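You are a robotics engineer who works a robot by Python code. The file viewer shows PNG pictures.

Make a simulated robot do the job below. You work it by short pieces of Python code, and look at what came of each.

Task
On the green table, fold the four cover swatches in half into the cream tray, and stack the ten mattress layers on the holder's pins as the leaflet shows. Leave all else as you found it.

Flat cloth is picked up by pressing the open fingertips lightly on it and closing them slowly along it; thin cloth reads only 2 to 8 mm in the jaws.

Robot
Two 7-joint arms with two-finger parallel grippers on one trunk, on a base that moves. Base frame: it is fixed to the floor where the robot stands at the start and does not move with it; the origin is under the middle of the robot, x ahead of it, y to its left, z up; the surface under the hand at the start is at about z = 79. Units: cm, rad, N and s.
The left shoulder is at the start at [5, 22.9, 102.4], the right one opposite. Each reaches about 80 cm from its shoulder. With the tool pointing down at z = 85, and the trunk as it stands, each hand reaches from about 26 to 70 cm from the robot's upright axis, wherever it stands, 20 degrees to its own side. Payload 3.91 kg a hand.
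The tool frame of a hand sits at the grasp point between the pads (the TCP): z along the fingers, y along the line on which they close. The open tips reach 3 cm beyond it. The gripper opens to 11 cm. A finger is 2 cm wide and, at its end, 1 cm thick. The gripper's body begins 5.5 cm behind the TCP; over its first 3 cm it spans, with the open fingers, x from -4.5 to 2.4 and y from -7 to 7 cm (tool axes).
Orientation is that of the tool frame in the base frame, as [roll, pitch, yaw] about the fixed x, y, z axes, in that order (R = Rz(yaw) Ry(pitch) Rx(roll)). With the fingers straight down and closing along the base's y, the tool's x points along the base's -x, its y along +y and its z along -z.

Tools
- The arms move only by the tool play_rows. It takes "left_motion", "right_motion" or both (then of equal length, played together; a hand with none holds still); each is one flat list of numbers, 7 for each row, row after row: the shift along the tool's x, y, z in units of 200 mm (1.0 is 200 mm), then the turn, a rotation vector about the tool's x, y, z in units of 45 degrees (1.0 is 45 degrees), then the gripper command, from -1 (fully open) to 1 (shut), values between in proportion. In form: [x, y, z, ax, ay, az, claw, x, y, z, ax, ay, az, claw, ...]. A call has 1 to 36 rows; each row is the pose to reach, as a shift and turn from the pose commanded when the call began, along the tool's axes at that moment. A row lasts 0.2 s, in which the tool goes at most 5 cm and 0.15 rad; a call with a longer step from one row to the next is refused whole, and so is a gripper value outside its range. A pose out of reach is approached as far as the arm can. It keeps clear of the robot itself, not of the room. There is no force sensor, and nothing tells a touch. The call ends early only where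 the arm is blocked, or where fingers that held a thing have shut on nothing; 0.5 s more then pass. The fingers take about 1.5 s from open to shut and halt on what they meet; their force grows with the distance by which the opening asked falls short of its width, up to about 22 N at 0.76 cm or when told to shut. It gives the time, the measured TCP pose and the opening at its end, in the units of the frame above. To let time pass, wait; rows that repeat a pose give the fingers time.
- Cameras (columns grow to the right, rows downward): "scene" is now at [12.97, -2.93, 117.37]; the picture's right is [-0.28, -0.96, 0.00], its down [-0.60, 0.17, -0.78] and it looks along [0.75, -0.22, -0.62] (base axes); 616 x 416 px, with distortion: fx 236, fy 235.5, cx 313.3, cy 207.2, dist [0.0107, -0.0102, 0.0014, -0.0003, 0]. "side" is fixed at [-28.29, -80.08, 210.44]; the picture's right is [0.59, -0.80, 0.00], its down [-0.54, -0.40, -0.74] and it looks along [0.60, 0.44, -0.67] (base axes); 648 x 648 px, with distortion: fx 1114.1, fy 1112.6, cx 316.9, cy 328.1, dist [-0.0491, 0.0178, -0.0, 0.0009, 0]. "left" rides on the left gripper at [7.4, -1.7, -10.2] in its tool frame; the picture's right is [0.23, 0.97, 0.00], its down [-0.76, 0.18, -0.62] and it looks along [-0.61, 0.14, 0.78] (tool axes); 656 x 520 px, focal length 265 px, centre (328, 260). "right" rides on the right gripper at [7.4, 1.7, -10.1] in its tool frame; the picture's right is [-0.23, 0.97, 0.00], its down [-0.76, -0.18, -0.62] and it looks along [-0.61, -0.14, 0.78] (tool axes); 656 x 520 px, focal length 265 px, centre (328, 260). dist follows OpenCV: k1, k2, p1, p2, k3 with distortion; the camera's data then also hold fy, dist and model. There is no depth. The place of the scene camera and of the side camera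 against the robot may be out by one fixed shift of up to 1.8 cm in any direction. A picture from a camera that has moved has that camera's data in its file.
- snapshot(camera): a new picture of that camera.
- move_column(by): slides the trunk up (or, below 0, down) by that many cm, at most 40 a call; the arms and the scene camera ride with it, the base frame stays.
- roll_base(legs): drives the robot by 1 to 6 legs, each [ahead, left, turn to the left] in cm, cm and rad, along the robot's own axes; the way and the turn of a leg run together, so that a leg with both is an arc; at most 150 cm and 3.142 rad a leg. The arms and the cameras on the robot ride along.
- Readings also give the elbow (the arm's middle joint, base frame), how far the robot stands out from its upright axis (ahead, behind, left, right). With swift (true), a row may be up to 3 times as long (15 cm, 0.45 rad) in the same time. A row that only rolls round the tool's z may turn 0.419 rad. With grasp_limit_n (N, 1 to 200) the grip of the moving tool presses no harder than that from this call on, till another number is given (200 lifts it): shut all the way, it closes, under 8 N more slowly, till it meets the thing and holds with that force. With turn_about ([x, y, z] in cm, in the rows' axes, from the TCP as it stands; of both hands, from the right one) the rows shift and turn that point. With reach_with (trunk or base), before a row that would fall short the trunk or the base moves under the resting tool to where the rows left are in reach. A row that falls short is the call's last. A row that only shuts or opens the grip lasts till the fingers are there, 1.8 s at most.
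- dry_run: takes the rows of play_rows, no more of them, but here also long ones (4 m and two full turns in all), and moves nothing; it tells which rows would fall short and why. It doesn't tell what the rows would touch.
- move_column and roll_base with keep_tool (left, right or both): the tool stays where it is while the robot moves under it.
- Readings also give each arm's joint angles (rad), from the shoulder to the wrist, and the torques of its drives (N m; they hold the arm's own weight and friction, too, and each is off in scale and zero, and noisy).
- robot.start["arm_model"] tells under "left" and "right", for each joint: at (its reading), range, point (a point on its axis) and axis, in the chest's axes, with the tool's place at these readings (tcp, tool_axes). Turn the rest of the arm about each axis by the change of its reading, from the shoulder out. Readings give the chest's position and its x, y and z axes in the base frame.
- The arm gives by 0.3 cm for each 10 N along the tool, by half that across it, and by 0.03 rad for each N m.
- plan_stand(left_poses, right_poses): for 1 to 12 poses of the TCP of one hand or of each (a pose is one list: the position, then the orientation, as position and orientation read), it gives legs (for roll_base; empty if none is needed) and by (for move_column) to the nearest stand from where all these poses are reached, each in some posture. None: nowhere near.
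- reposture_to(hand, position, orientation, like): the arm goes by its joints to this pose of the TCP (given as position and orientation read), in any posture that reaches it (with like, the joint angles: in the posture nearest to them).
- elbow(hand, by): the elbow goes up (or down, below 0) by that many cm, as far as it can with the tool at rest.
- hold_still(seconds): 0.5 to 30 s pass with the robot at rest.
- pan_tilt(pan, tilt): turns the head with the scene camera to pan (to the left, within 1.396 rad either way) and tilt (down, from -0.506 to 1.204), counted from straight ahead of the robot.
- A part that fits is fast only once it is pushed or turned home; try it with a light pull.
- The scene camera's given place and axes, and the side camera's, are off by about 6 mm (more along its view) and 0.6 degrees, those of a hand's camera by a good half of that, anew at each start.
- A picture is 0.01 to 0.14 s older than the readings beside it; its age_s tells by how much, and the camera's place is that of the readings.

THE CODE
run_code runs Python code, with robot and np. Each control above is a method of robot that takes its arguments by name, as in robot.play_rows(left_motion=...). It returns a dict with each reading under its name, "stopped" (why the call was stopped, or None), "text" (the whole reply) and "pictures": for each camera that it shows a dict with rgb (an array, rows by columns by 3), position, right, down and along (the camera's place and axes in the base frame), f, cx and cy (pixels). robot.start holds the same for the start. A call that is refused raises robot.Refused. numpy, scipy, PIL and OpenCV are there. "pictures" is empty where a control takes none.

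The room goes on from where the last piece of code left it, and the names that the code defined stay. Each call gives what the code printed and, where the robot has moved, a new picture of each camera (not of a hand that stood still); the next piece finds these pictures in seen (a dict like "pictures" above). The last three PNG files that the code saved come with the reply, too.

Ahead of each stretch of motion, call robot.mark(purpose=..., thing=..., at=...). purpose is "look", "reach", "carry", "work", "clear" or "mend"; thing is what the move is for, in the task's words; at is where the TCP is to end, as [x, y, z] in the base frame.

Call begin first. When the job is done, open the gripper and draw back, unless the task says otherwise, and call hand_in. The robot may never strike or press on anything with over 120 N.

Request:
begin()

```text
The code runs in /workdir/runs/start0.
t: 0.0
left_position: [47.04, 8.77, 94.94]
left_orientation: [-3.138, -0.005, 3.138]
left_gripper_width: 11.01
left_joint angles: [1.831, 0.459, -1.562, 1.574, 1.812, -1.693, 1.126]
left_joint torques: [14.4, -0.03, 4.93, -1.7, -0.1, -0.08, 0.29]
left_elbow: [32.71, 34.9, 109.8]
right_position: [36.85, -19.93, 102.42]
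right_orientation: [-3.14, -0.003, 3.132]
right_gripper_width: 11.01
right_joint angles: [2.311, 0.86, -1.819, 1.962, -1.009, 1.698, -2.058]
right_joint torques: [9.45, -2.96, 5.0, -2.78, 0.1, -0.03, -0.01]
right_elbow: [21.3, -45.11, 116.62]
trunk travel left (down, up): [-24.4, 25.9]
robot x, y, heading: [0.17, 0.2, -0.006]
stands out: [52.0, 30.0, 41.0, 51.0]
chest position: [0.02, -0.0, 102.4]
chest axes: [[1.0, 0.0, 0.0], [0.0, 1.0, 0.0], [0.0, 0.0, 1.0]]
head pan, tilt: [-0.284, 0.674]
at 0 s; pictures: scene, right, left, side
```

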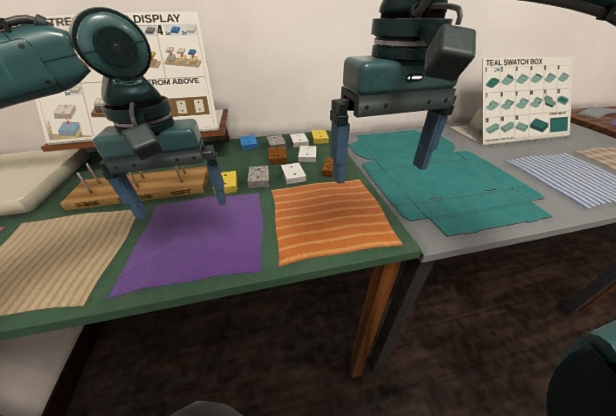

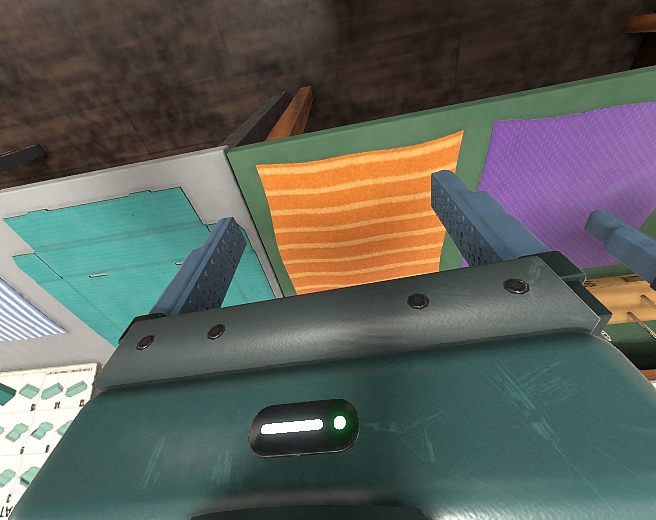

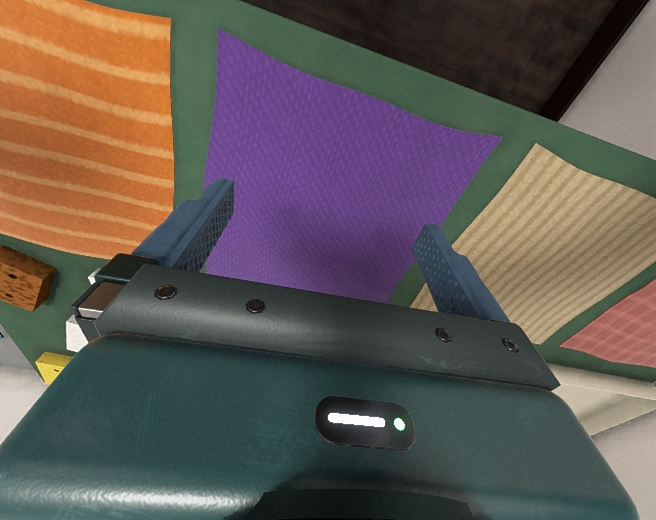

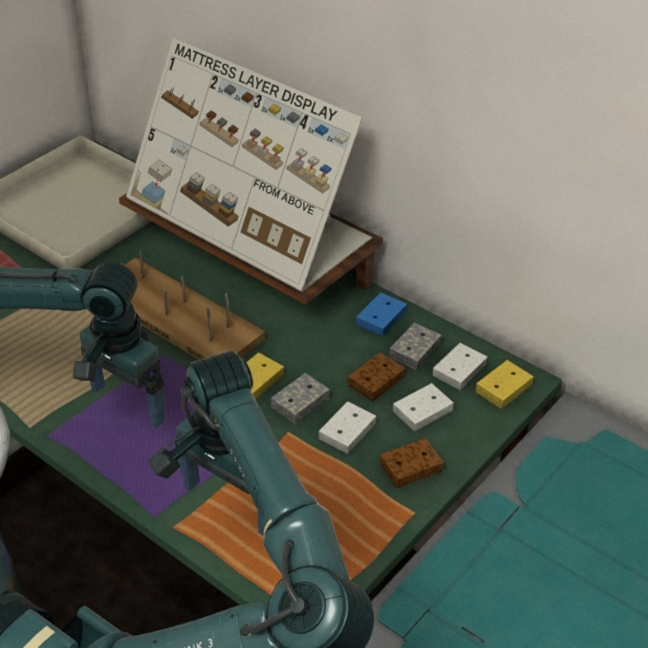

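```python
import cv2, json
from PIL import Image
print(robot.start.keys())
for k,v in robot.start['pictures'].items():
    print(k,{a:b for a,b in v.items() if a!='rgb'})
print(robot.start['arm_model'])
def crop(img,x0,y0,x1,y1,s,name):
    c=img[y0:y1,x0:x1]
    c=cv2.resize(c,None,fx=s,fy=s,interpolation=cv2.INTER_CUBIC)
    Image.fromarray(c).save(name)
S=robot.start['pictures']['side']['rgb']
crop(S,110,30,380,300,4,'a.png')
crop(S,230,270,560,500,3,'b.png')
```

```text
dict_keys(['stopped', 'text', 't', 'left_position', 'left_orientation', 'left_gripper_width', 'left_joint angles', 'left_joint torques', 'left_elbow', 'right_position', 'right_orientation', 'right_gripper_width', 'right_joint angles', 'right_joint torques', 'right_elbow', 'trunk travel left (down, up)', 'robot x, y, heading', 'stands out', 'chest position', 'chest axes', 'head pan, tilt', 'pictures', 'arm_model'])
scene {'position': array([ 12.97,  -2.93, 117.37]), 'right': array([-0.2799, -0.96  ,  0.    ]), 'down': array([-0.5996,  0.1748, -0.781 ]), 'along': array([ 0.7498, -0.2186, -0.6246]), 'f': 236.0, 'cx': 313.3, 'cy': 207.2, 'fy': 235.5, 'dist': array([ 0.0107, -0.0102,  0.0014, -0.0003,  0.    ]), 'model': 'radial', 'age_s': 0.022}
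right {'position': array([ 29.34, -18.09, 112.51]), 'right': array([ 2.35e-01,  9.72e-01, -7.00e-04]), 'down': array([ 0.762 , -0.1838,  0.6209]), 'along': array([ 0.6034, -0.1464, -0.7839]), 'f': 264.6, 'cx': 328.0, 'cy': 260.0, 'age_s': 0.034}
left {'position': array([ 39.76,   7.12, 105.25]), 'right': array([-2.233e-01,  9.747e-01,  1.000e-04]), 'down': array([0.7654, 0.1753, 0.6193]), 'along': array([ 0.6037,  0.1384, -0.7852]), 'f': 264.6, 'cx': 328.0, 'cy': 260.0, 'age_s': 0.029}
side {'position': array([-28.29, -80.08, 210.44]), 'right': array([ 0.5934, -0.8049,  0.    ]), 'down': array([-0.5379, -0.3966, -0.7439]), 'along': array([ 0.5987,  0.4414, -0.6683]), 'f': 1114.1, 'cx': 316.9, 'cy': 328.1, 'fy': 1112.6, 'dist': array([-0.0491,  0.0178, -0.    ,  0.0009,  0.    ]), 'model': 'radial', 'age_s': 0.035}
{'left': {'at': [1.83085, 0.45955, -1.5612, 1.57359, 1.81148, -1.69349, 1.12609], 'range': [[-1.15192, 2.96706], [-0.40143, 2.56563], [-2.56563, 2.56563], [0.03491, 2.51327], [-2.86234, 2.86234], [-2.00713, 2.00713], [-3.00197, 3.00197]], 'point': [[5.0, 16.46, 0.0], [5.0, 22.9, 0.0], [13.05, 27.03, 2.14], [32.7, 34.86, 7.39], [38.5, 27.13, 9.03], [47.15, 8.82, 11.53], [47.12, 8.8, 6.03]], 'axis': [[0.0, -1.0, 0.0], [-0.2572, 0.0, 0.9664], [-0.8661, -0.4436, -0.2305], [0.2612, -0.0085, -0.9652], [-0.4238, 0.8974, -0.1226], [-0.9045, -0.4264, 0.0059], [0.0052, 0.0028, 1.0]], 'slides': [False, False, False, False, False, False, False], 'tcp': [47.05, 8.77, -7.47], 'tool_axes': [[-1.0, 0.0043, 0.0051], [0.0043, 1.0, -0.0028], [-0.0052, -0.0028, -1.0]]}, 'right': {'at': [2.31082, 0.86097, -1.81828, 1.96175, -1.0095, 1.69786, -2.05739], 'range': [[-1.15192, 2.96706], [-0.40143, 2.56563], [-2.56563, 2.56563], [0.03491, 2.51327], [-2.86234, 2.86234], [-2.00713, 2.00713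], [-3.00197, 3.00197]], 'point': [[5.0, -16.46, 0.0], [5.0, -22.9, 0.0], [9.48, -29.95, 4.09], [21.34, -45.15, 14.25], [27.29, -37.69, 16.49], [36.91, -19.87, 19.02], [36.89, -19.88, 13.52]], 'axis': [[0.0, -1.0, 0.0], [0.6743, 0.0, -0.7385], [0.4813, -0.7584, 0.4395], [-0.5165, 0.1596, 0.8413], [0.4714, 0.8732, 0.1237], [-0.8801, 0.4748, 0.0022], [-0.0034, -0.0017, -1.0]], 'slides': [False, False, False, False, False, False, False], 'tcp': [36.84, -19.9, 0.02], 'tool_axes': [[-1.0, 0.0082, 0.0034], [0.0082, 1.0, -0.0017], [-0.0034, -0.0017, -1.0]]}}
at 0 s; pictures: a.png, b.png
```

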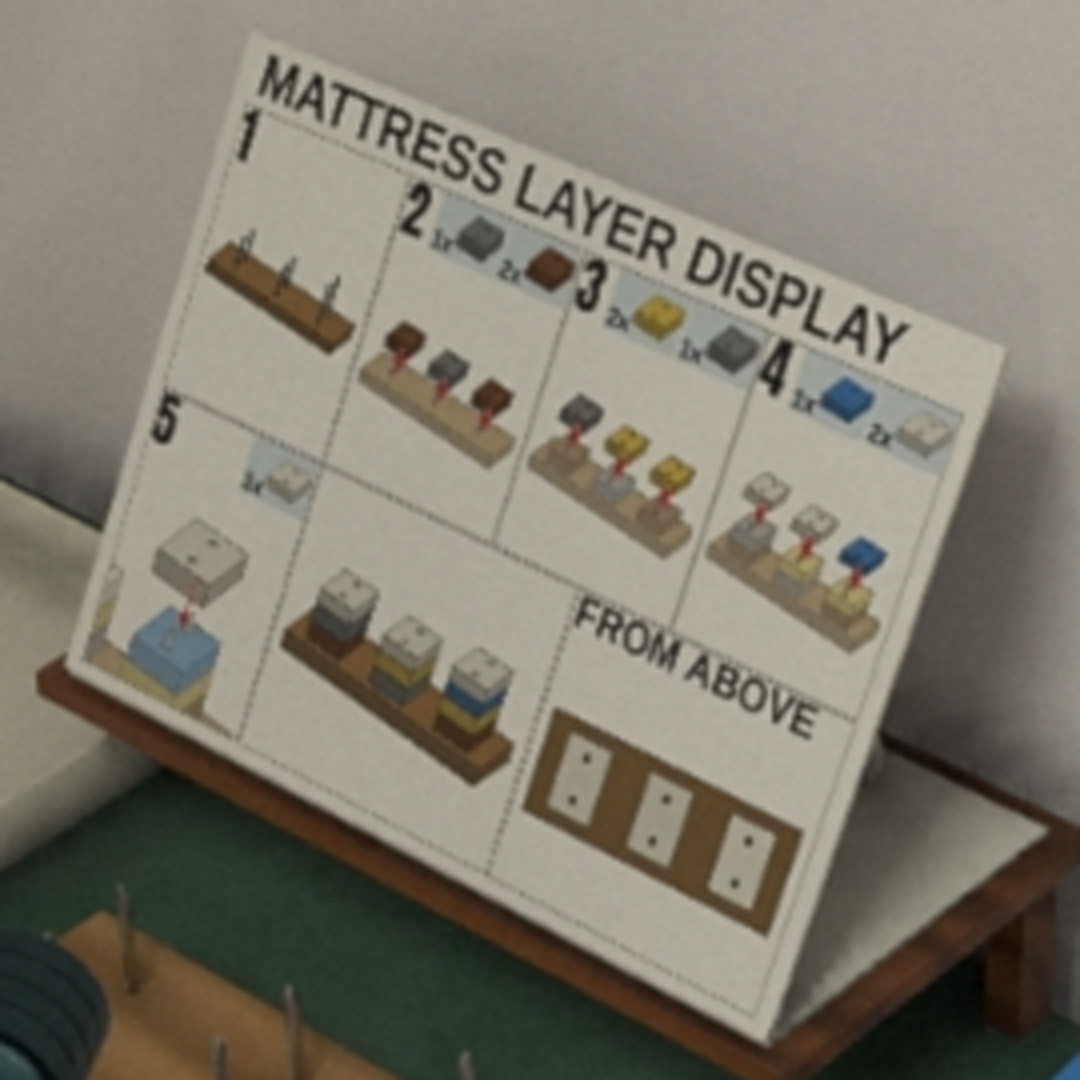

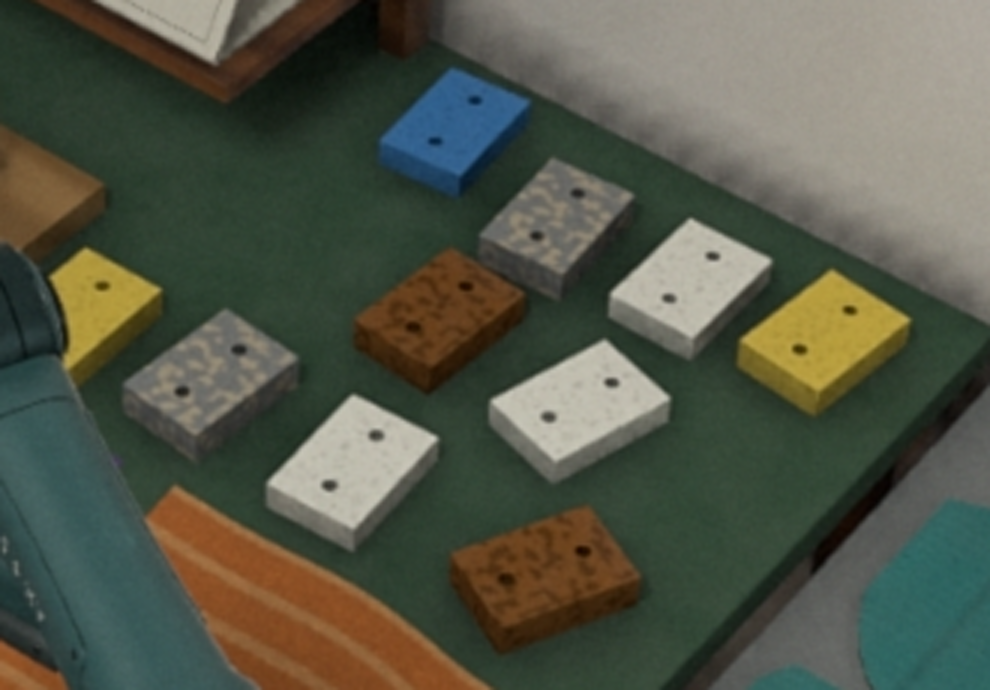

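```python
from scipy.spatial.transform import Rotation as Rot
def camK(c):
    return np.array([[c['f'],0,c['cx']],[0,c.get('fy',c['f']),c['cy']],[0,0,1.]])
def camR(c):
    R=np.array([c['right'],c['down'],c['along']],float)
    u,s,vt=np.linalg.svd(R); return u@vt
def proj(c,P):
    P=np.atleast_2d(np.array(P,float))
    q=(P-np.array(c['position']))@camR(c).T
    x=q[:,0]/q[:,2]; y=q[:,1]/q[:,2]
    d=c.get('dist')
    if d is not None:
        k1,k2,p1,p2,k3=d; r2=x*x+y*y
        f=1+k1*r2+k2*r2**2+k3*r2**3
        x,y=x*f+2*p1*x*y+p2*(r2+2*x*x), y*f+p1*(r2+2*y*y)+2*p2*x*y
    return np.stack([c['f']*x+c['cx'],c.get('fy',c['f'])*y+c['cy']],1)
def ray(c,uv):
    uv=np.array(uv,float).reshape(-1,1,2)
    d=c.get('dist')
    n=cv2.undistortPoints(uv,camK(c),np.array(d,float) if d is not None else None).reshape(-1,2)
    r=np.c_[n,np.ones(len(n))]@camR(c)
    return r/np.linalg.norm(r,axis=1,keepdims=True)
def hit(c,uv,z):
    r=ray(c,uv); p=np.array(c['position'])
    return p+r*((z-p[2])/r[:,2])[:,None]
def tri(obs):
    A=np.zeros((3,3));b=np.zeros(3)
    for c,uv in obs:
        r=ray(c,uv)[0];M=np.eye(3)-np.outer(r,r);A+=M;b+=M@np.array(c['position'])
    P=np.linalg.solve(A,b)
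    return P,[np.round(proj(c,P)[0]-np.array(uv),1) for c,uv in obs]
def ortho(c,z,x0,x1,y0,y1,s=8,name=None,grid=10):
    # picture: up = +x, left = +y
    xs=np.arange(x1,x0,-1/s); ys=np.arange(y1,y0,-1/s)
    Y,X=np.meshgrid(ys,xs)
    P=np.stack([X.ravel(),Y.ravel(),np.full(X.size,z)],1)
    uv=proj(c,P).astype(np.float32)
    q=(P-np.array(c['position']))@camR(c).T
    bad=(q[:,2]<=0)|((q[:,0]**2+q[:,1]**2)>4*q[:,2]**2)
    uv[bad]=-10
    im=cv2.remap(c['rgb'],uv[:,0].reshape(X.shape),uv[:,1].reshape(X.shape),cv2.INTER_CUBIC)
    if grid:
        ov=im.copy()
        for x in np.arange(np.ceil(x0/grid)*grid,x1,grid):
            r=int(round((x1-x)*s)); cv2.line(ov,(0,r),(im.shape[1],r),(255,255,0),1)
        for y in np.arange(np.ceil(y0/grid)*grid,y1,grid):
            r=int(round((y1-y)*s)); cv2.line(ov,(r,0),(r,im.shape[0]),(255,255,0),1)
        im=cv2.addWeighted(ov,.35,im,.65,0)
        for x in np.arange(np.ceil(x0/grid)*grid,x1,grid):
            r=int(round((x1-x)*s)); cv2.putText(im,'%g'%x,(2,r-2),0,.45,(255,255,255),1)
        for y in np.arange(np.ceil(y0/grid)*grid,y1,grid):
            r=int(round((y1-y)*s)); cv2.putText(im,'%g'%y,(r+2,12),0,.45,(255,255,255),1)
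    if name: Image.fromarray(im).save(name)
    return im
P0=robot.start['pictures']
ortho(P0['side'],79,20,110,-45,105,8,'a.png')
ortho(P0['scene'],79,20,110,-45,105,8,'b.png')
crop(P0['scene']['rgb'],0,100,360,260,4,'c.png')
```

```text
at 0 s; pictures: a.png, b.png, c.png
```

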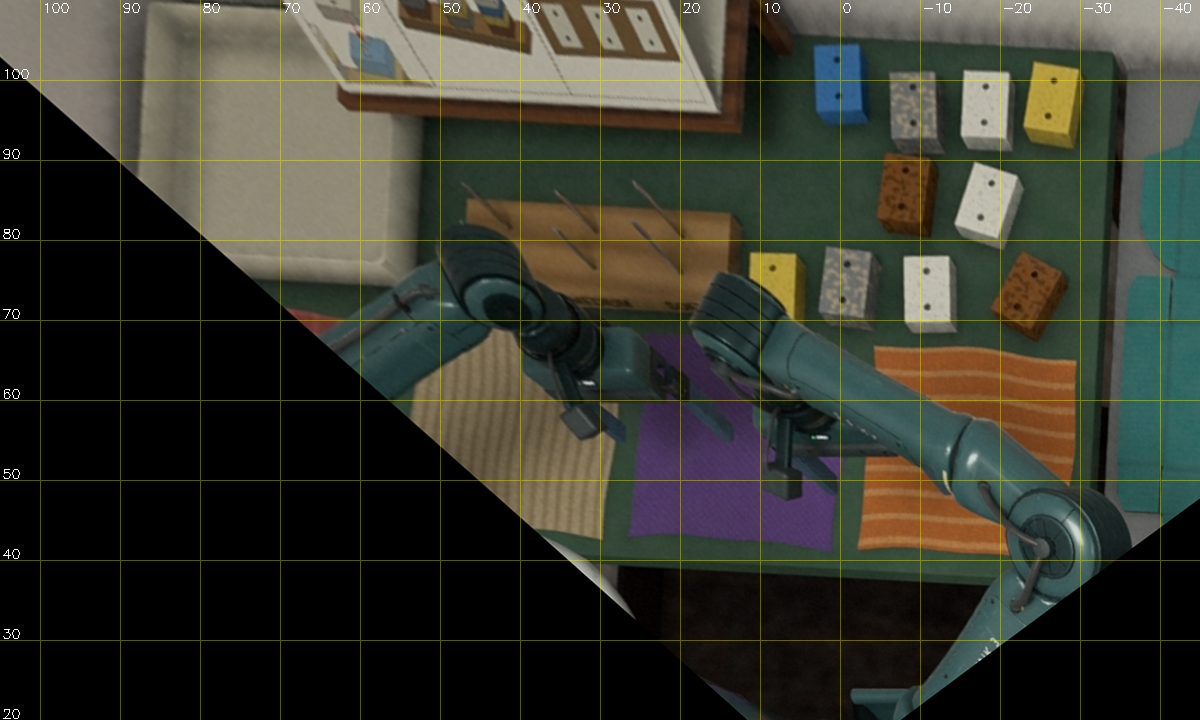

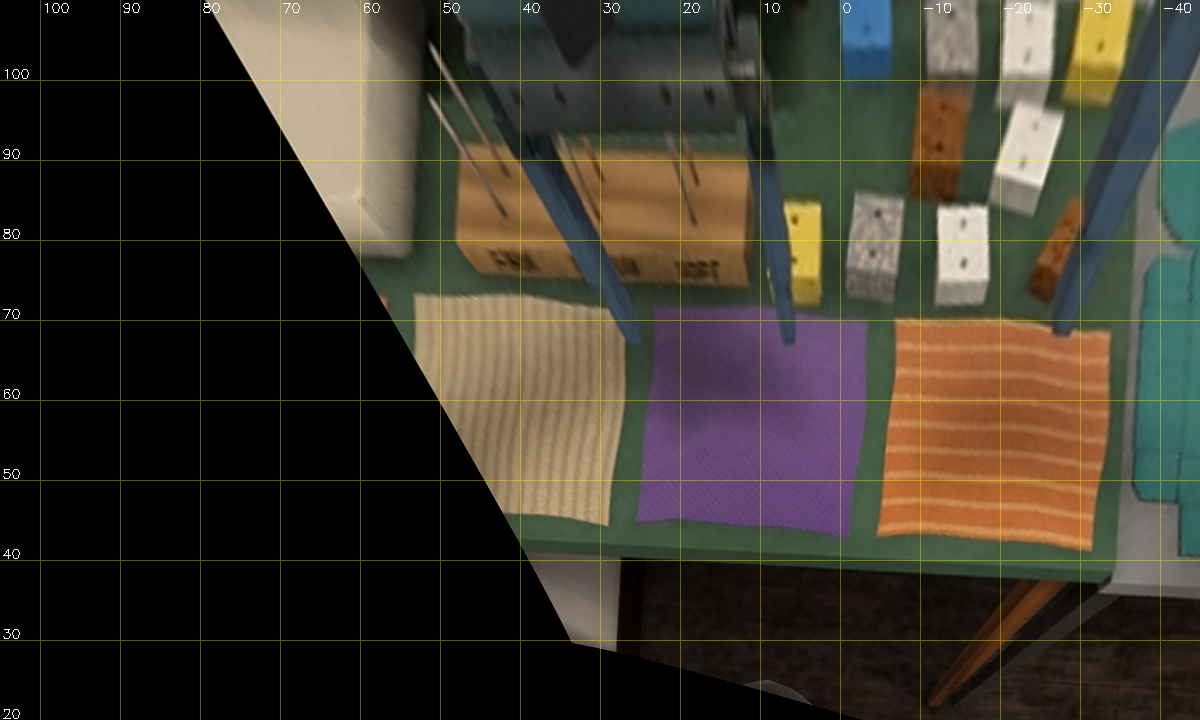

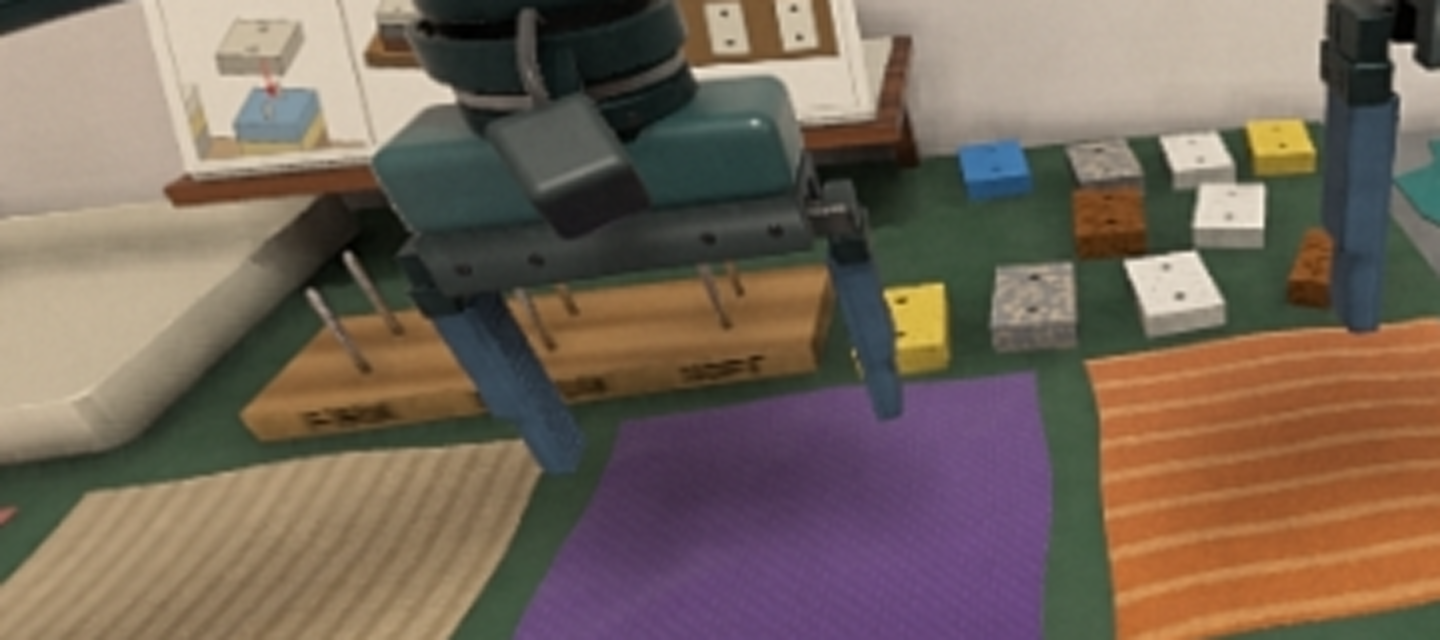

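```python
sc,sd,L,Rr=P0['scene'],P0['side'],P0['left'],P0['right']
print(tri([(sc,(277,267)),(sd,(175,525)),(L,(171,18)),(Rr,(464,131))]))
print(tri([(sc,(262,271)),(sd,(161,513)),(L,(219,30)),(Rr,(494,121))]))
print(tri([(sc,(108,296)),(sd,(49,436)),(L,(502,137))]))
print(tri([(sc,(403,245)),(Rr,(256,166))]))
print(tri([(L,(219,30)),(Rr,(494,121))]))
print(tri([(L,(171,18)),(Rr,(464,131))]))
robot.mark(purpose='look',thing='cream tray and cover swatches',at=[47,8.8,95])
r=robot.pan_tilt(pan=0.7,tilt=0.65)
print(r['text'])
```

```text
(array([40.4363913 , -4.13292173, 81.04306473]), [array([0.8, 3.6]), array([1.6, 3.9]), array([-7.8, -1.7]), array([10.2,  5.8])])
(array([40.38687062, -1.12187886, 81.12271185]), [array([-0.7,  3.4]), array([-0.1,  6. ]), array([-10. ,  -1.5]), array([9.7, 8.6])])
(array([41.64627204, 22.48305406, 82.6781274 ]), [array([1.2, 1.6]), array([ 3.8, -0.3]), array([ 9.5, -1.1])])
(array([ 37.04432969, -27.64237891,  84.24128315]), [array([1.3, 0.3]), array([2.1, 0.9])])
(array([40.18432314, -1.12428328, 78.75728497]), [array([ 0.9, -2.9]), array([-0.7,  1.9])])
(array([40.33831574, -4.47913788, 79.01422759]), [array([ 0.5, -2. ]), array([-0.4,  1.3])])
t: 1.7
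left_position: [47.04, 8.76, 94.94]
left_orientation: [-3.138, -0.005, 3.138]
left_gripper_width: 11.01
left_joint angles: [1.831, 0.459, -1.562, 1.574, 1.812, -1.693, 1.126]
left_joint torques: [14.59, -0.12, 4.92, -1.37, -0.11, -0.08, 0.33]
left_elbow: [32.71, 34.9, 109.8]
right_position: [36.85, -19.94, 102.42]
right_orientation: [-3.14, -0.003, 3.132]
right_gripper_width: 11.01
right_joint angles: [2.311, 0.86, -1.819, 1.962, -1.009, 1.698, -2.058]
right_joint torques: [9.44, -2.66, 5.39, -3.14, -0.03, -0.04, 0.01]
right_elbow: [21.3, -45.11, 116.62]
trunk travel left (down, up): [-24.4, 25.9]
robot x, y, heading: [0.17, 0.2, -0.006]
stands out: [52.0, 30.0, 41.0, 51.0]
chest position: [0.02, -0.0, 102.4]
chest axes: [[1.0, 0.0, 0.0], [0.0, 1.0, 0.0], [0.0, 0.0, 1.0]]
head pan, tilt: [0.7, 0.651]
at 2 s; pictures: scene, side
```

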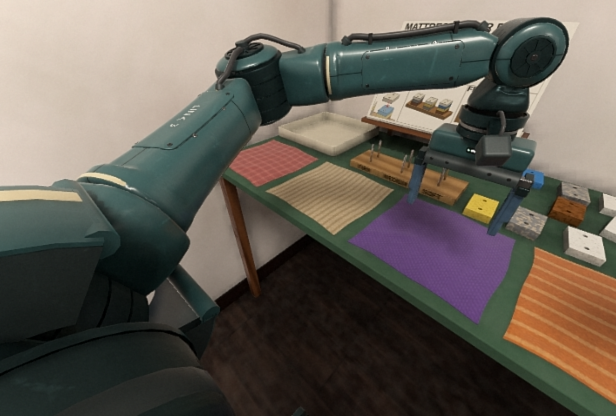

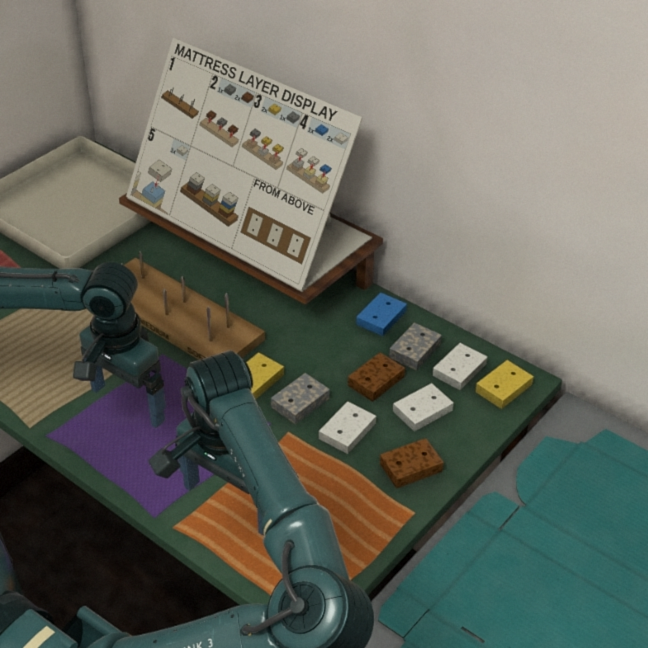

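```python
P1=dict(seen)
print({a:b for a,b in P1['scene'].items() if a!='rgb'})
ortho(P1['scene'],79,20,120,-35,115,8,'a.png')
crop(P1['scene']['rgb'],200,80,480,260,5,'b.png')
ortho(P0['left'],79,20,120,-35,115,8,'c.png')
```

```text
{'position': array([ 11.02,   6.81, 117.62]), 'right': array([ 0.6442, -0.7648,  0.    ]), 'down': array([-0.4635, -0.3904, -0.7955]), 'along': array([ 0.6084,  0.5125, -0.606 ]), 'f': 236.0, 'cx': 313.3, 'cy': 207.2, 'fy': 235.5, 'dist': array([ 0.0107, -0.0102,  0.0014, -0.0003,  0.    ]), 'model': 'radial', 'age_s': 0.022}
at 2 s; pictures: a.png, b.png, c.png
```

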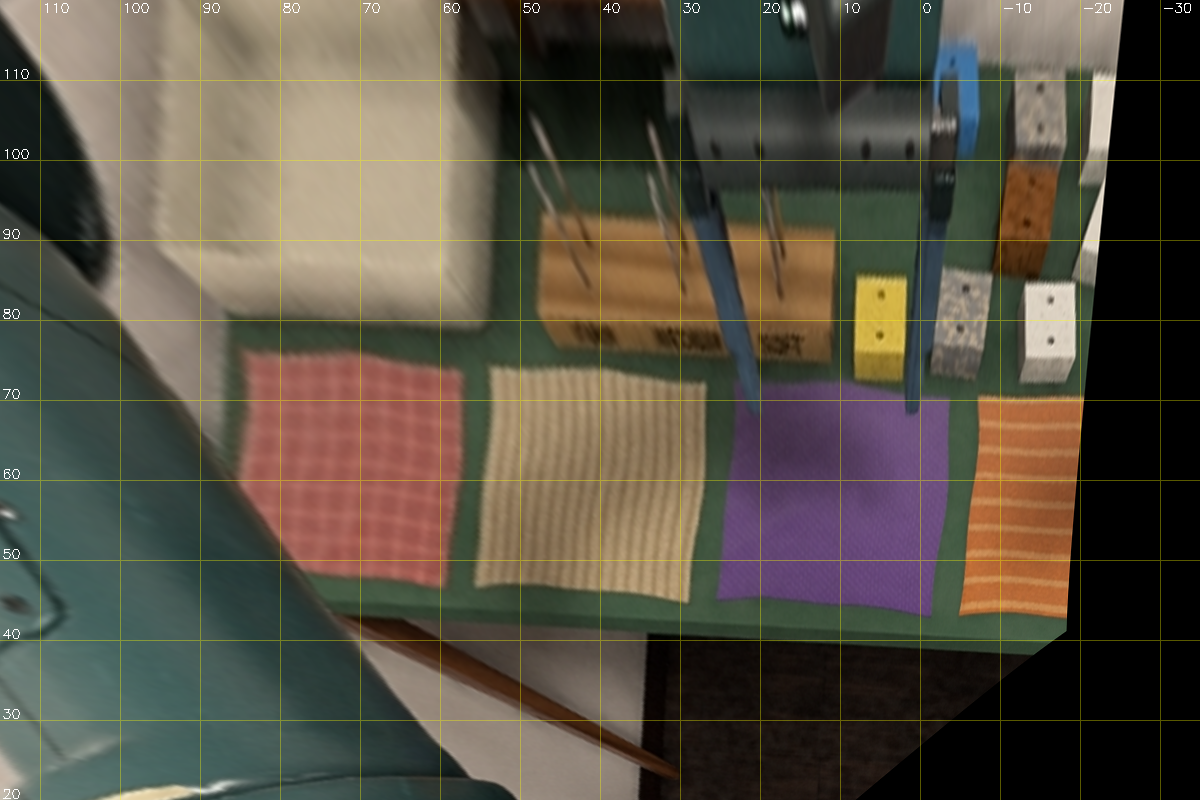

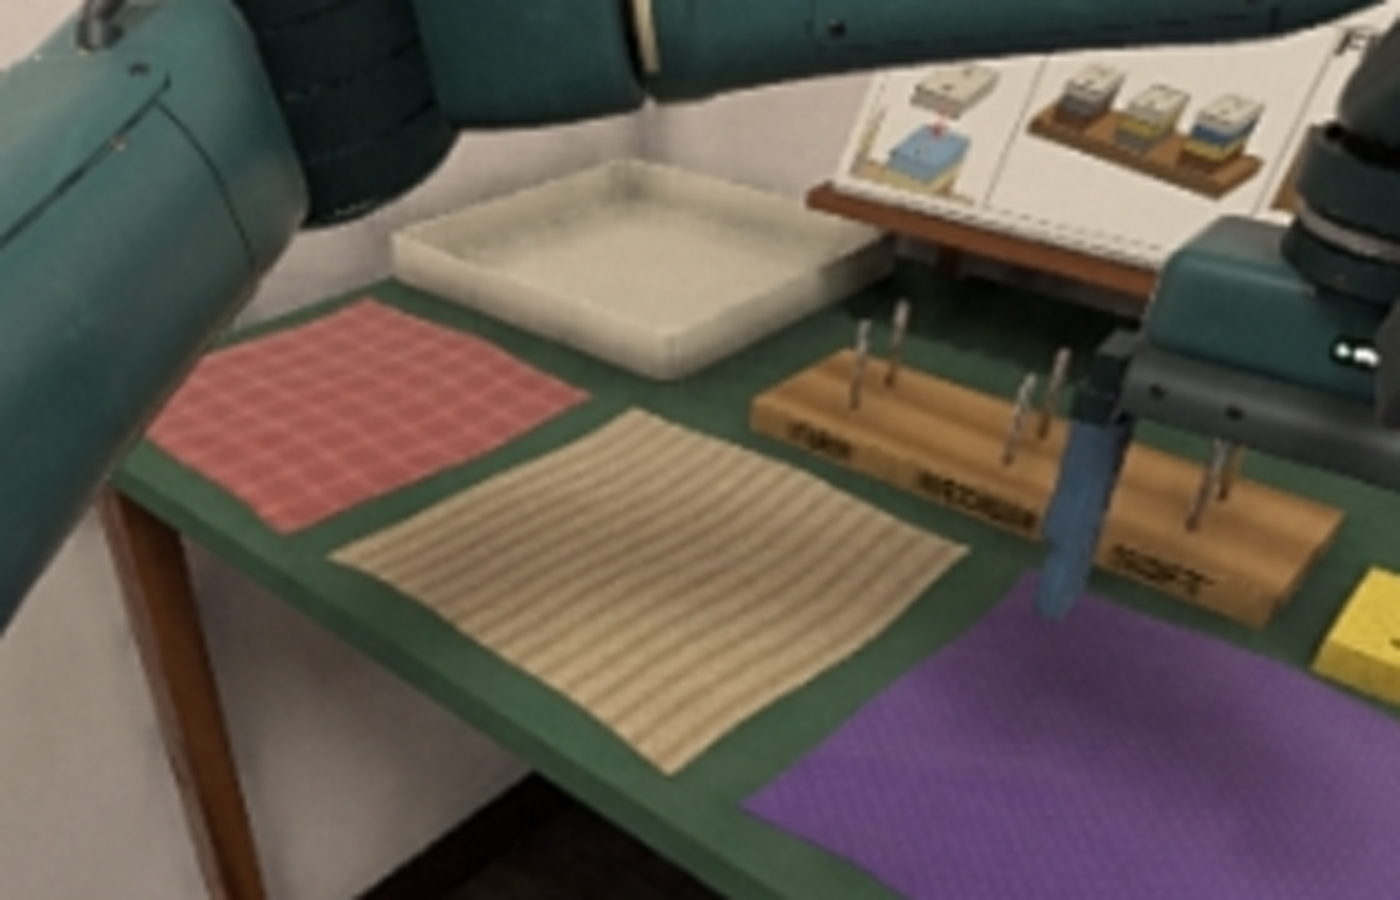

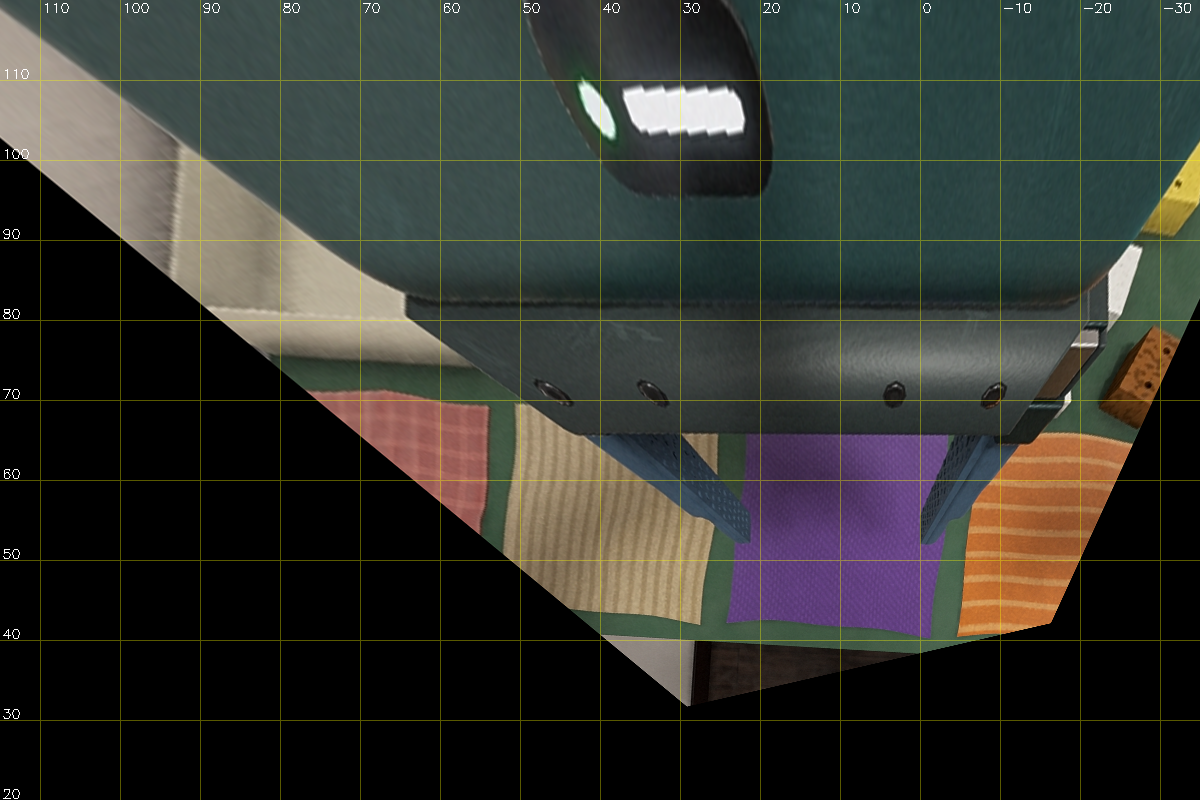

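```python
robot.mark(purpose='look',thing='room under the green table',at=[47,8.8,95])
r=robot.pan_tilt(pan=0.2,tilt=1.15)
P2={'scene':robot.snapshot(camera='scene')['pictures']['scene']}
print({a:b for a,b in P2['scene'].items() if a!='rgb'})
crop(P2['scene']['rgb'],0,0,616,416,2,'a.png')
ortho(P2['scene'],0,-30,150,-100,140,5,'b.png')
```

```text
{'position': array([  9.71,   1.37, 113.14]), 'right': array([ 0.1981, -0.9802,  0.    ]), 'down': array([-0.8953, -0.181 , -0.407 ]), 'along': array([ 0.3989,  0.0806, -0.9134]), 'f': 236.0, 'cx': 313.3, 'cy': 207.2, 'fy': 235.5, 'dist': array([ 0.0107, -0.0102,  0.0014, -0.0003,  0.    ]), 'model': 'radial', 'age_s': 0.024}
at 3 s; pictures: scene, side, a.png, b.png
```

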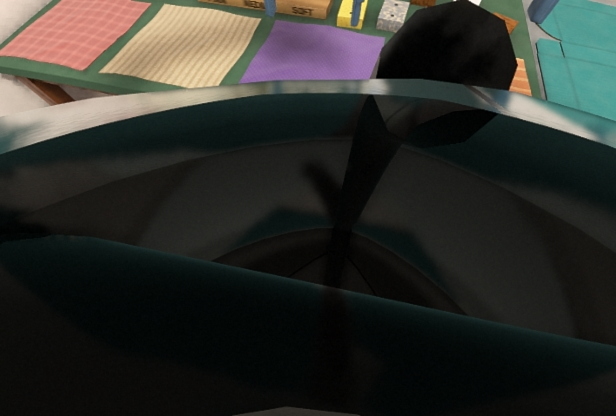

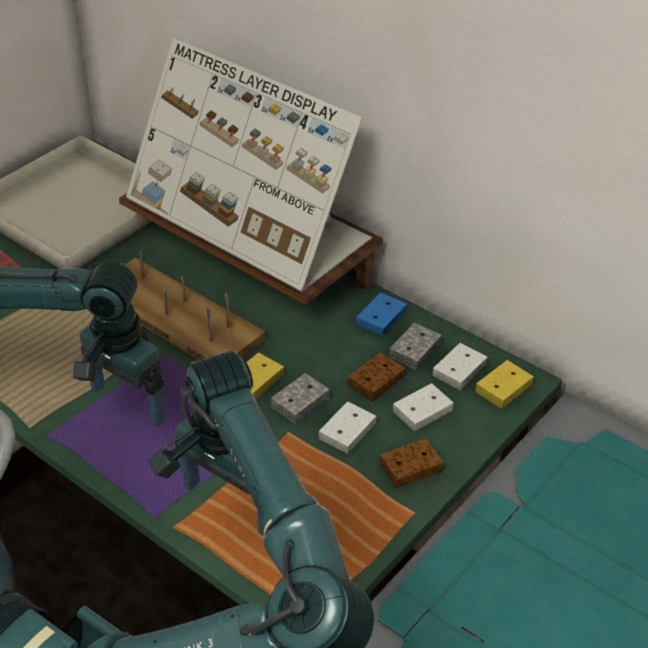

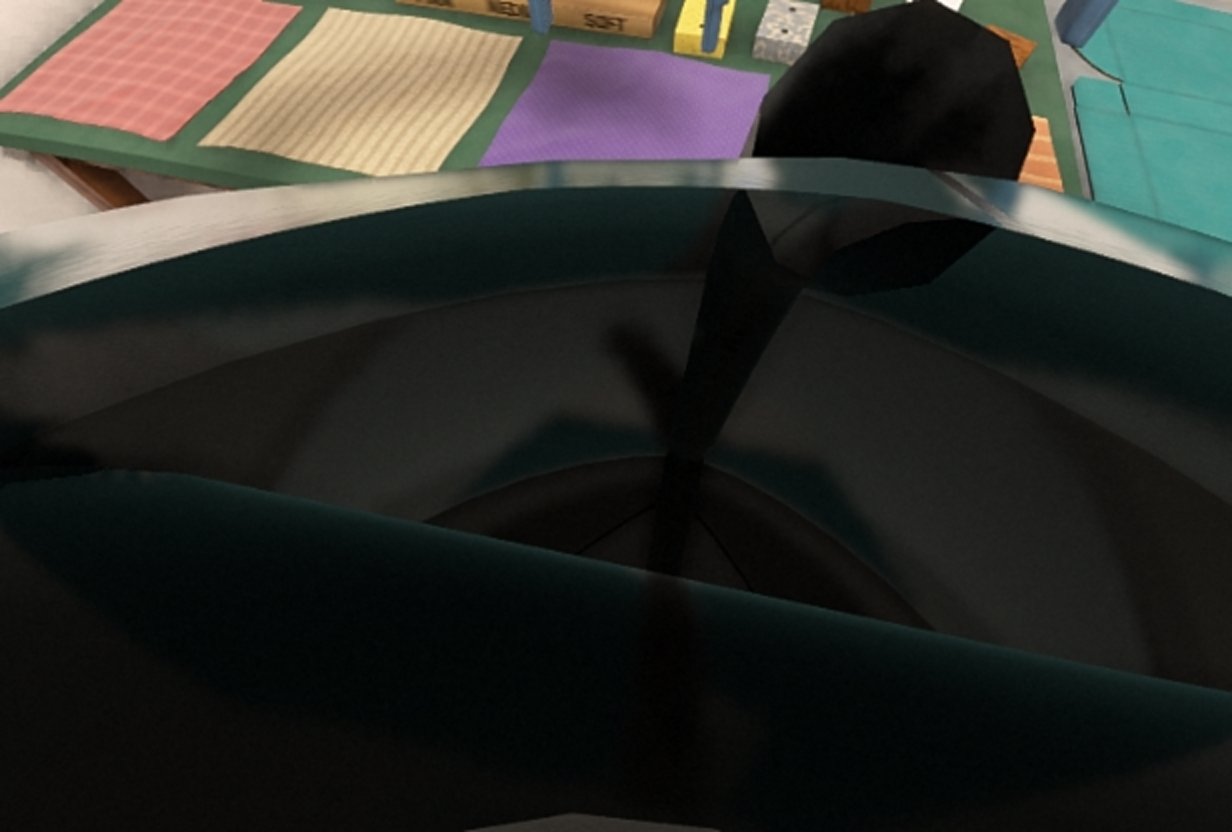

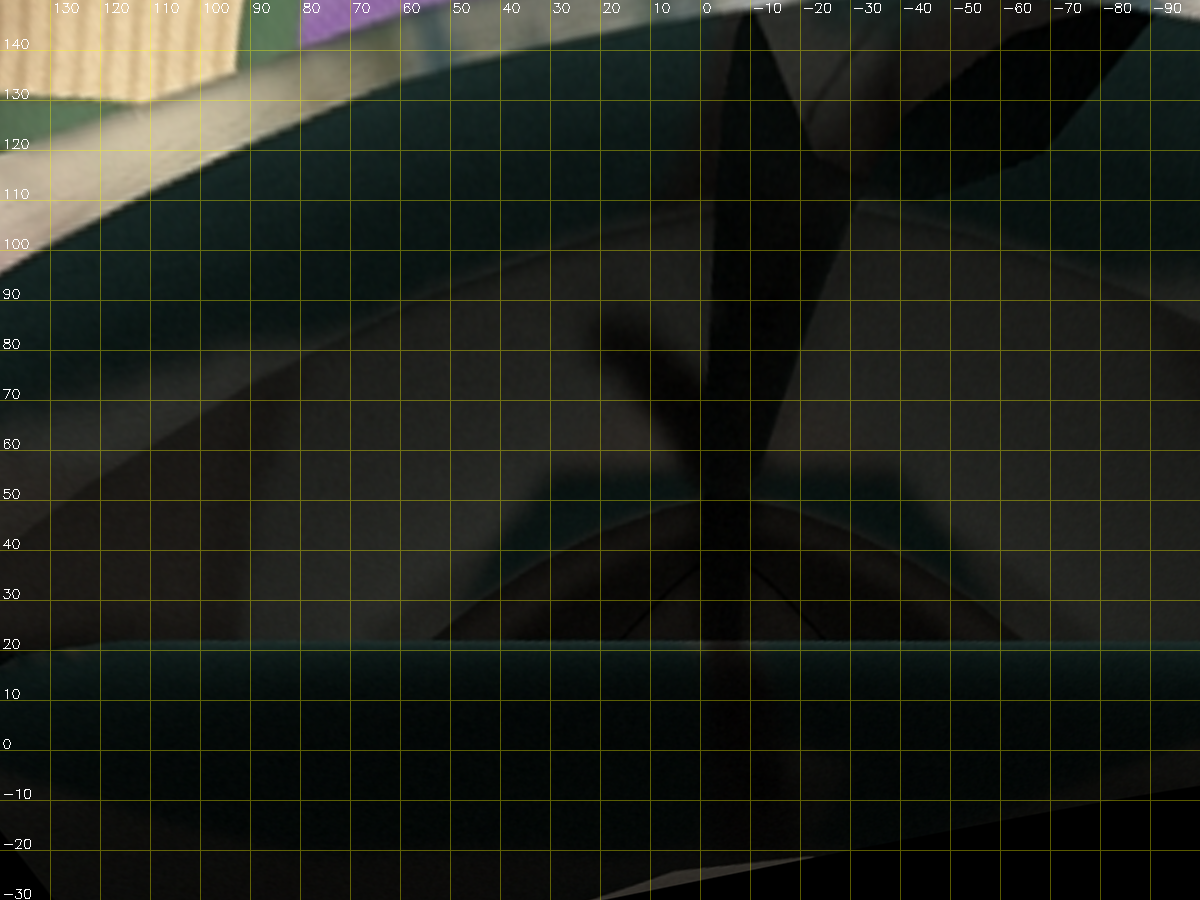

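```python
from scipy.optimize import least_squares
AM=robot.start['arm_model']
def fk(side,q):
    m=AM[side]; T=np.eye(4); pts=[]
    for i in range(7):
        p=np.array(m['point'][i]); a=np.array(m['axis'][i]); a=a/np.linalg.norm(a)
        pts.append(T[:3,:3]@p+T[:3,3])
        R=Rot.from_rotvec(a*(q[i]-m['at'][i])).as_matrix()
        Ti=np.eye(4);Ti[:3,:3]=R;Ti[:3,3]=p-R@p
        T=T@Ti
    tcp=T[:3,:3]@np.array(m['tcp'])+T[:3,3]
    Rt=T[:3,:3]@np.array(m['tool_axes']).T
    return tcp,Rt,np.array(pts)
for s in ('left','right'):
    p=np.array(AM[s]['point'])
    print(s,np.linalg.norm(p[3]-p[1]),np.linalg.norm(p[5]-p[3]),np.linalg.norm(np.array(AM[s]['tcp'])-p[5]))
    q=np.array(AM[s]['at']);q[3]=0.035
    t,R,pp=fk(s,q);print(np.linalg.norm(pp[5]-pp[1]))
def multi(items,name,s=10,half=20):
    tiles=[]
    for img,(u,v) in items:
        pad=cv2.copyMakeBorder(img,half,half,half,half,cv2.BORDER_CONSTANT)
        ui,vi=int(round(u)),int(round(v))
        t=cv2.resize(pad[vi:vi+2*half+1,ui:ui+2*half+1],None,fx=s,fy=s,interpolation=cv2.INTER_CUBIC)
        c=(int((half+u-ui+.5)*s),int((half+v-vi+.5)*s))
        cv2.drawMarker(t,c,(0,255,255),cv2.MARKER_CROSS,12,1)
        cv2.putText(t,'%.1f,%.1f'%(u,v),(3,14),0,.5,(255,255,255),1)
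        tiles.append(t)
    n=int(np.ceil(np.sqrt(len(tiles)*1.5)))
    while len(tiles)%n: tiles.append(np.zeros_like(tiles[0]))
    Image.fromarray(np.vstack([np.hstack(tiles[i:i+n]) for i in range(0,len(tiles),n)])).save(name)
cams={'s0':P0['scene'],'s1':P1['scene'],'s2':P2['scene'],'sd':P0['side'],'L':P0['left'],'R':P0['right']}
feat={
'o_nl':{'s0':(277,267),'s1':(503,337),'sd':(175,525),'L':(171,18),'R':(464,131)},
'o_nr':{'s0':(403,245),'R':(256,166)},
'o_fl':{'s0':(271,190),'s1':(535,247),'sd':(288,432)},
'o_fr':{'s0':(360,179),'sd':(415,513)},
'p_nr':{'s0':(262,271),'s1':(478,323),'sd':(156,516),'L':(219,30),'R':(494,121)},
'p_nl':{'s0':(108,296),'s1':(348,241),'sd':(49,436),'L':(502,137)},
'p_fr':{'s0':(259,193),'s1':(515,240),'s2':(384,37)},
'b_nr':{'s0':(84,304),'s1':(334,234),'sd':(30,427),'L':(536,143)},
'b_nl':{'s1':(266,191),'s2':(100,72)},
'b_fl':{'s0':(21,223),'s1':(327,161),'s2':(166,4),'L':(540,345)},
'r_fr':{'s0':(4,228),'s1':(318,159),'s2':(150,3),'L':(559,346)},
't_nr':{'s0':(421,253),'R':(228,151)},
}
it=[(cams[k]['rgb'],uv) for f in feat.values() for k,uv in f.items()]
multi(it,'a.png',s=9,half=10)
```

```text
left 31.06354294023784 30.066986879300025 19.000328944520934
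61.06013033880958
right 31.066390199055956 30.070852997545643 19.00015263096589
61.066800425671595
at 3 s; pictures: a.png
```

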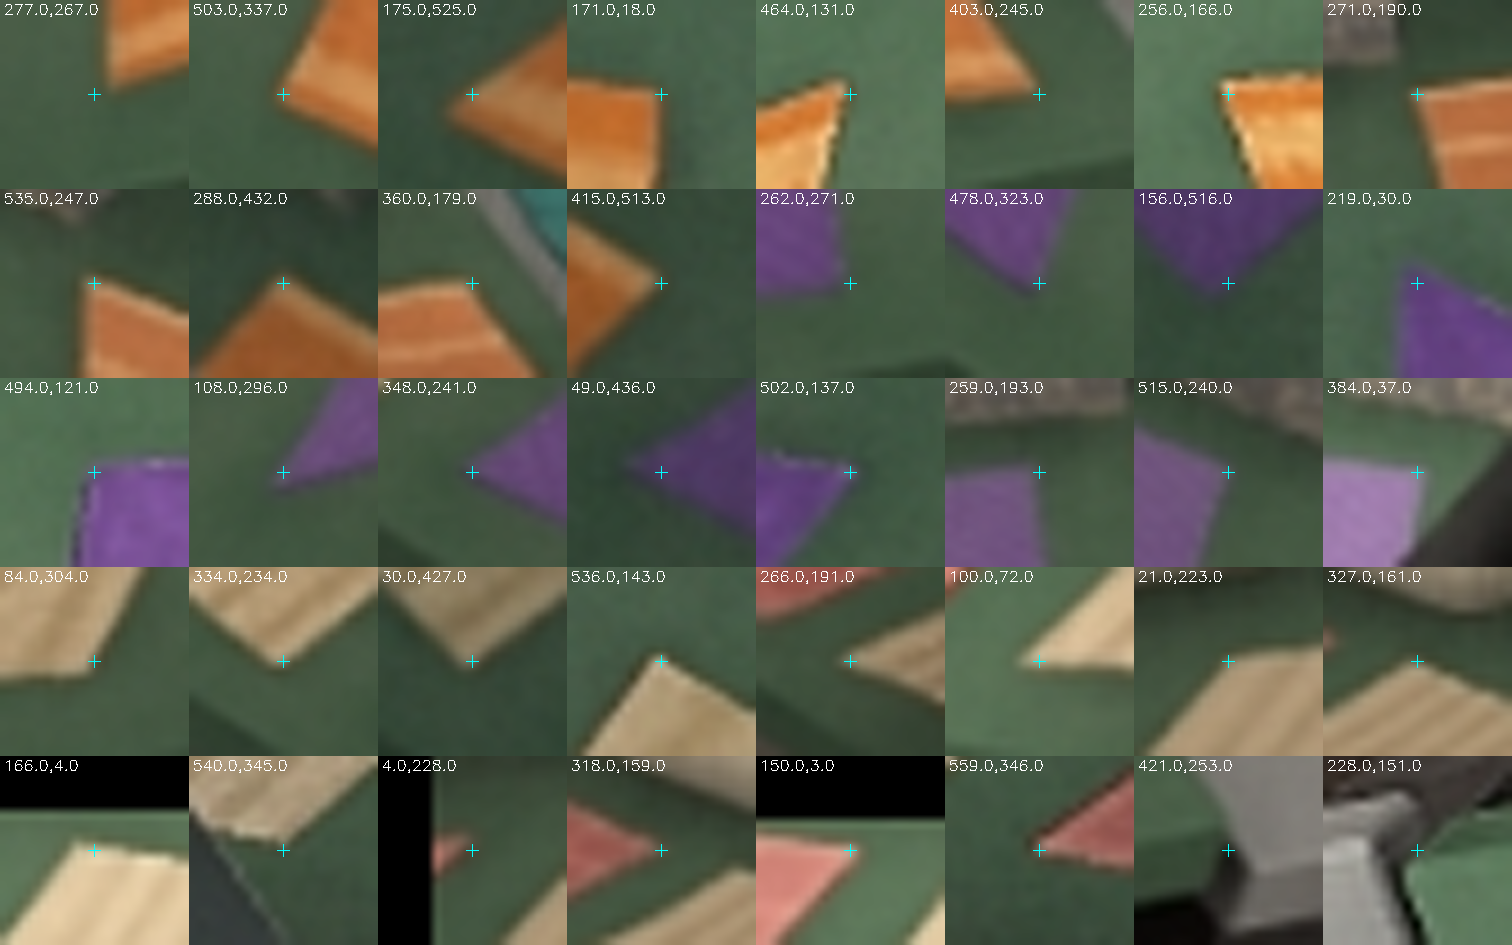

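```python
feat={
'o_nl':{'s0':(278.7,266.5),'s1':(502.3,337.3),'sd':(171.7,527),'L':(171,17.6),'R':(463.5,129.5)},
'o_nr':{'s0':(403,244.8),'R':(255.3,164.6)},
'o_fl':{'s0':(270.8,189.8),'s1':(534.2,246.2),'sd':(287.5,431)},
'o_fr':{'s0':(359.8,179),'sd':(414.8,512.5)},
'p_nr':{'s0':(261.8,271.5),'s1':(477.5,324.5),'sd':(154.3,517.7),'L':(217.7,27.5),'R':(493.3,120)},
'p_nl':{'s0':(106.5,298),'s1':(347.5,241),'sd':(45,435),'L':(502.7,136.2)},
'p_fr':{'s0':(258.5,192.2),'s1':(515,239.3),'s2':(385,36.7)},
'b_nr':{'s0':(83.3,305.2),'s1':(333.5,234.8),'sd':(29.5,428.2),'L':(535.7,142.2)},
'b_nl':{'s1':(265,191),'s2':(97.2,72.2)},
'b_fl':{'s0':(21,222.5),'s1':(327,160.7),'s2':(164,3.2),'L':(540,344.3)},
'r_fr':{'s0':(3.7,226.3),'s1':(317.8,158.7),'s2':(151.2,2.8),'L':(558.3,345.7)},
}
def adj(c,dp,dr):
    c2=dict(c); R=camR(c)
    R2=Rot.from_rotvec(dr).as_matrix()@R
    c2['right'],c2['down'],c2['along']=R2
    c2['position']=np.array(c['position'])+dp
    return c2
names=list(feat)
def unpack(x):
    cc={}
    for k in ('s0','s1','s2'):
        cc[k]=adj(cams[k],x[0:3]+x[3:6]@camR(cams[k]),x[6:9])
    cc['sd']=adj(cams['sd'],x[9:12],x[12:15])
    cc['L']=adj(cams['L'],x[15:18],x[18:21]); cc['R']=adj(cams['R'],x[21:24],x[24:27])
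    return cc,x[27],x[28:].reshape(-1,2)
sig=np.r_[[1.]*3,[.5]*3,[.008]*3,[1.3]*3,[.008]*3,[.35]*3,[.005]*3,[.35]*3,[.005]*3]
def res(x):
    cc,z,P=unpack(x); r=[]
    for n,p in zip(names,P):
        for k,uv in feat[n].items(): r+=list((proj(cc[k],[*p,z])[0]-uv)/.5)
    return np.r_[r,x[:27]/sig,(z-79.2)/.6]
x0=np.r_[np.zeros(27),79.2,np.array([hit(cams[list(feat[n])[0]],list(feat[n].values())[0],79)[0,:2] for n in names]).ravel()]
so=least_squares(res,x0); CAL=so.x
np.set_printoptions(precision=3,suppress=True,linewidth=150)
print(CAL[:27].reshape(-1,3),CAL[27]); print(np.abs(so.fun).max(),np.sqrt((so.fun**2).mean()))
cc,zt,PP=unpack(CAL)
for n,p in zip(names,PP): print(n,p)
ortho(cc['sd'],79.2,30,120,-45,105,8,'a.png')
ortho(cc['s1'],79.2,30,120,-45,105,8,'b.png')
ortho(cc['s2'],79.2,30,120,-45,105,8,'c.png')
```

```text
[[-0.382 -0.179 -1.898]
 [-0.021  0.229 -0.182]
 [ 0.004  0.003 -0.002]
 [-0.767 -0.908  0.053]
 [ 0.004 -0.005 -0.   ]
 [-0.173 -0.078 -0.035]
 [ 0.001 -0.003  0.001]
 [ 0.275  0.166  0.199]
 [ 0.002 -0.002 -0.   ]] 79.389150143655
1.8977106663238985 0.46051544264975797
o_nl [40.303 -4.354]
o_nr [ 38.447 -29.354]
o_fl [65.624 -6.471]
o_fr [ 63.768 -31.616]
p_nr [40.091 -1.118]
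p_nl [41.946 23.947]
p_fr [65.535 -3.182]
b_nr [41.659 27.203]
b_nl [43.436 52.201]
b_fl [68.97  50.202]
r_fr [68.585 53.464]
at 3 s; pictures: a.png, b.png, c.png
```

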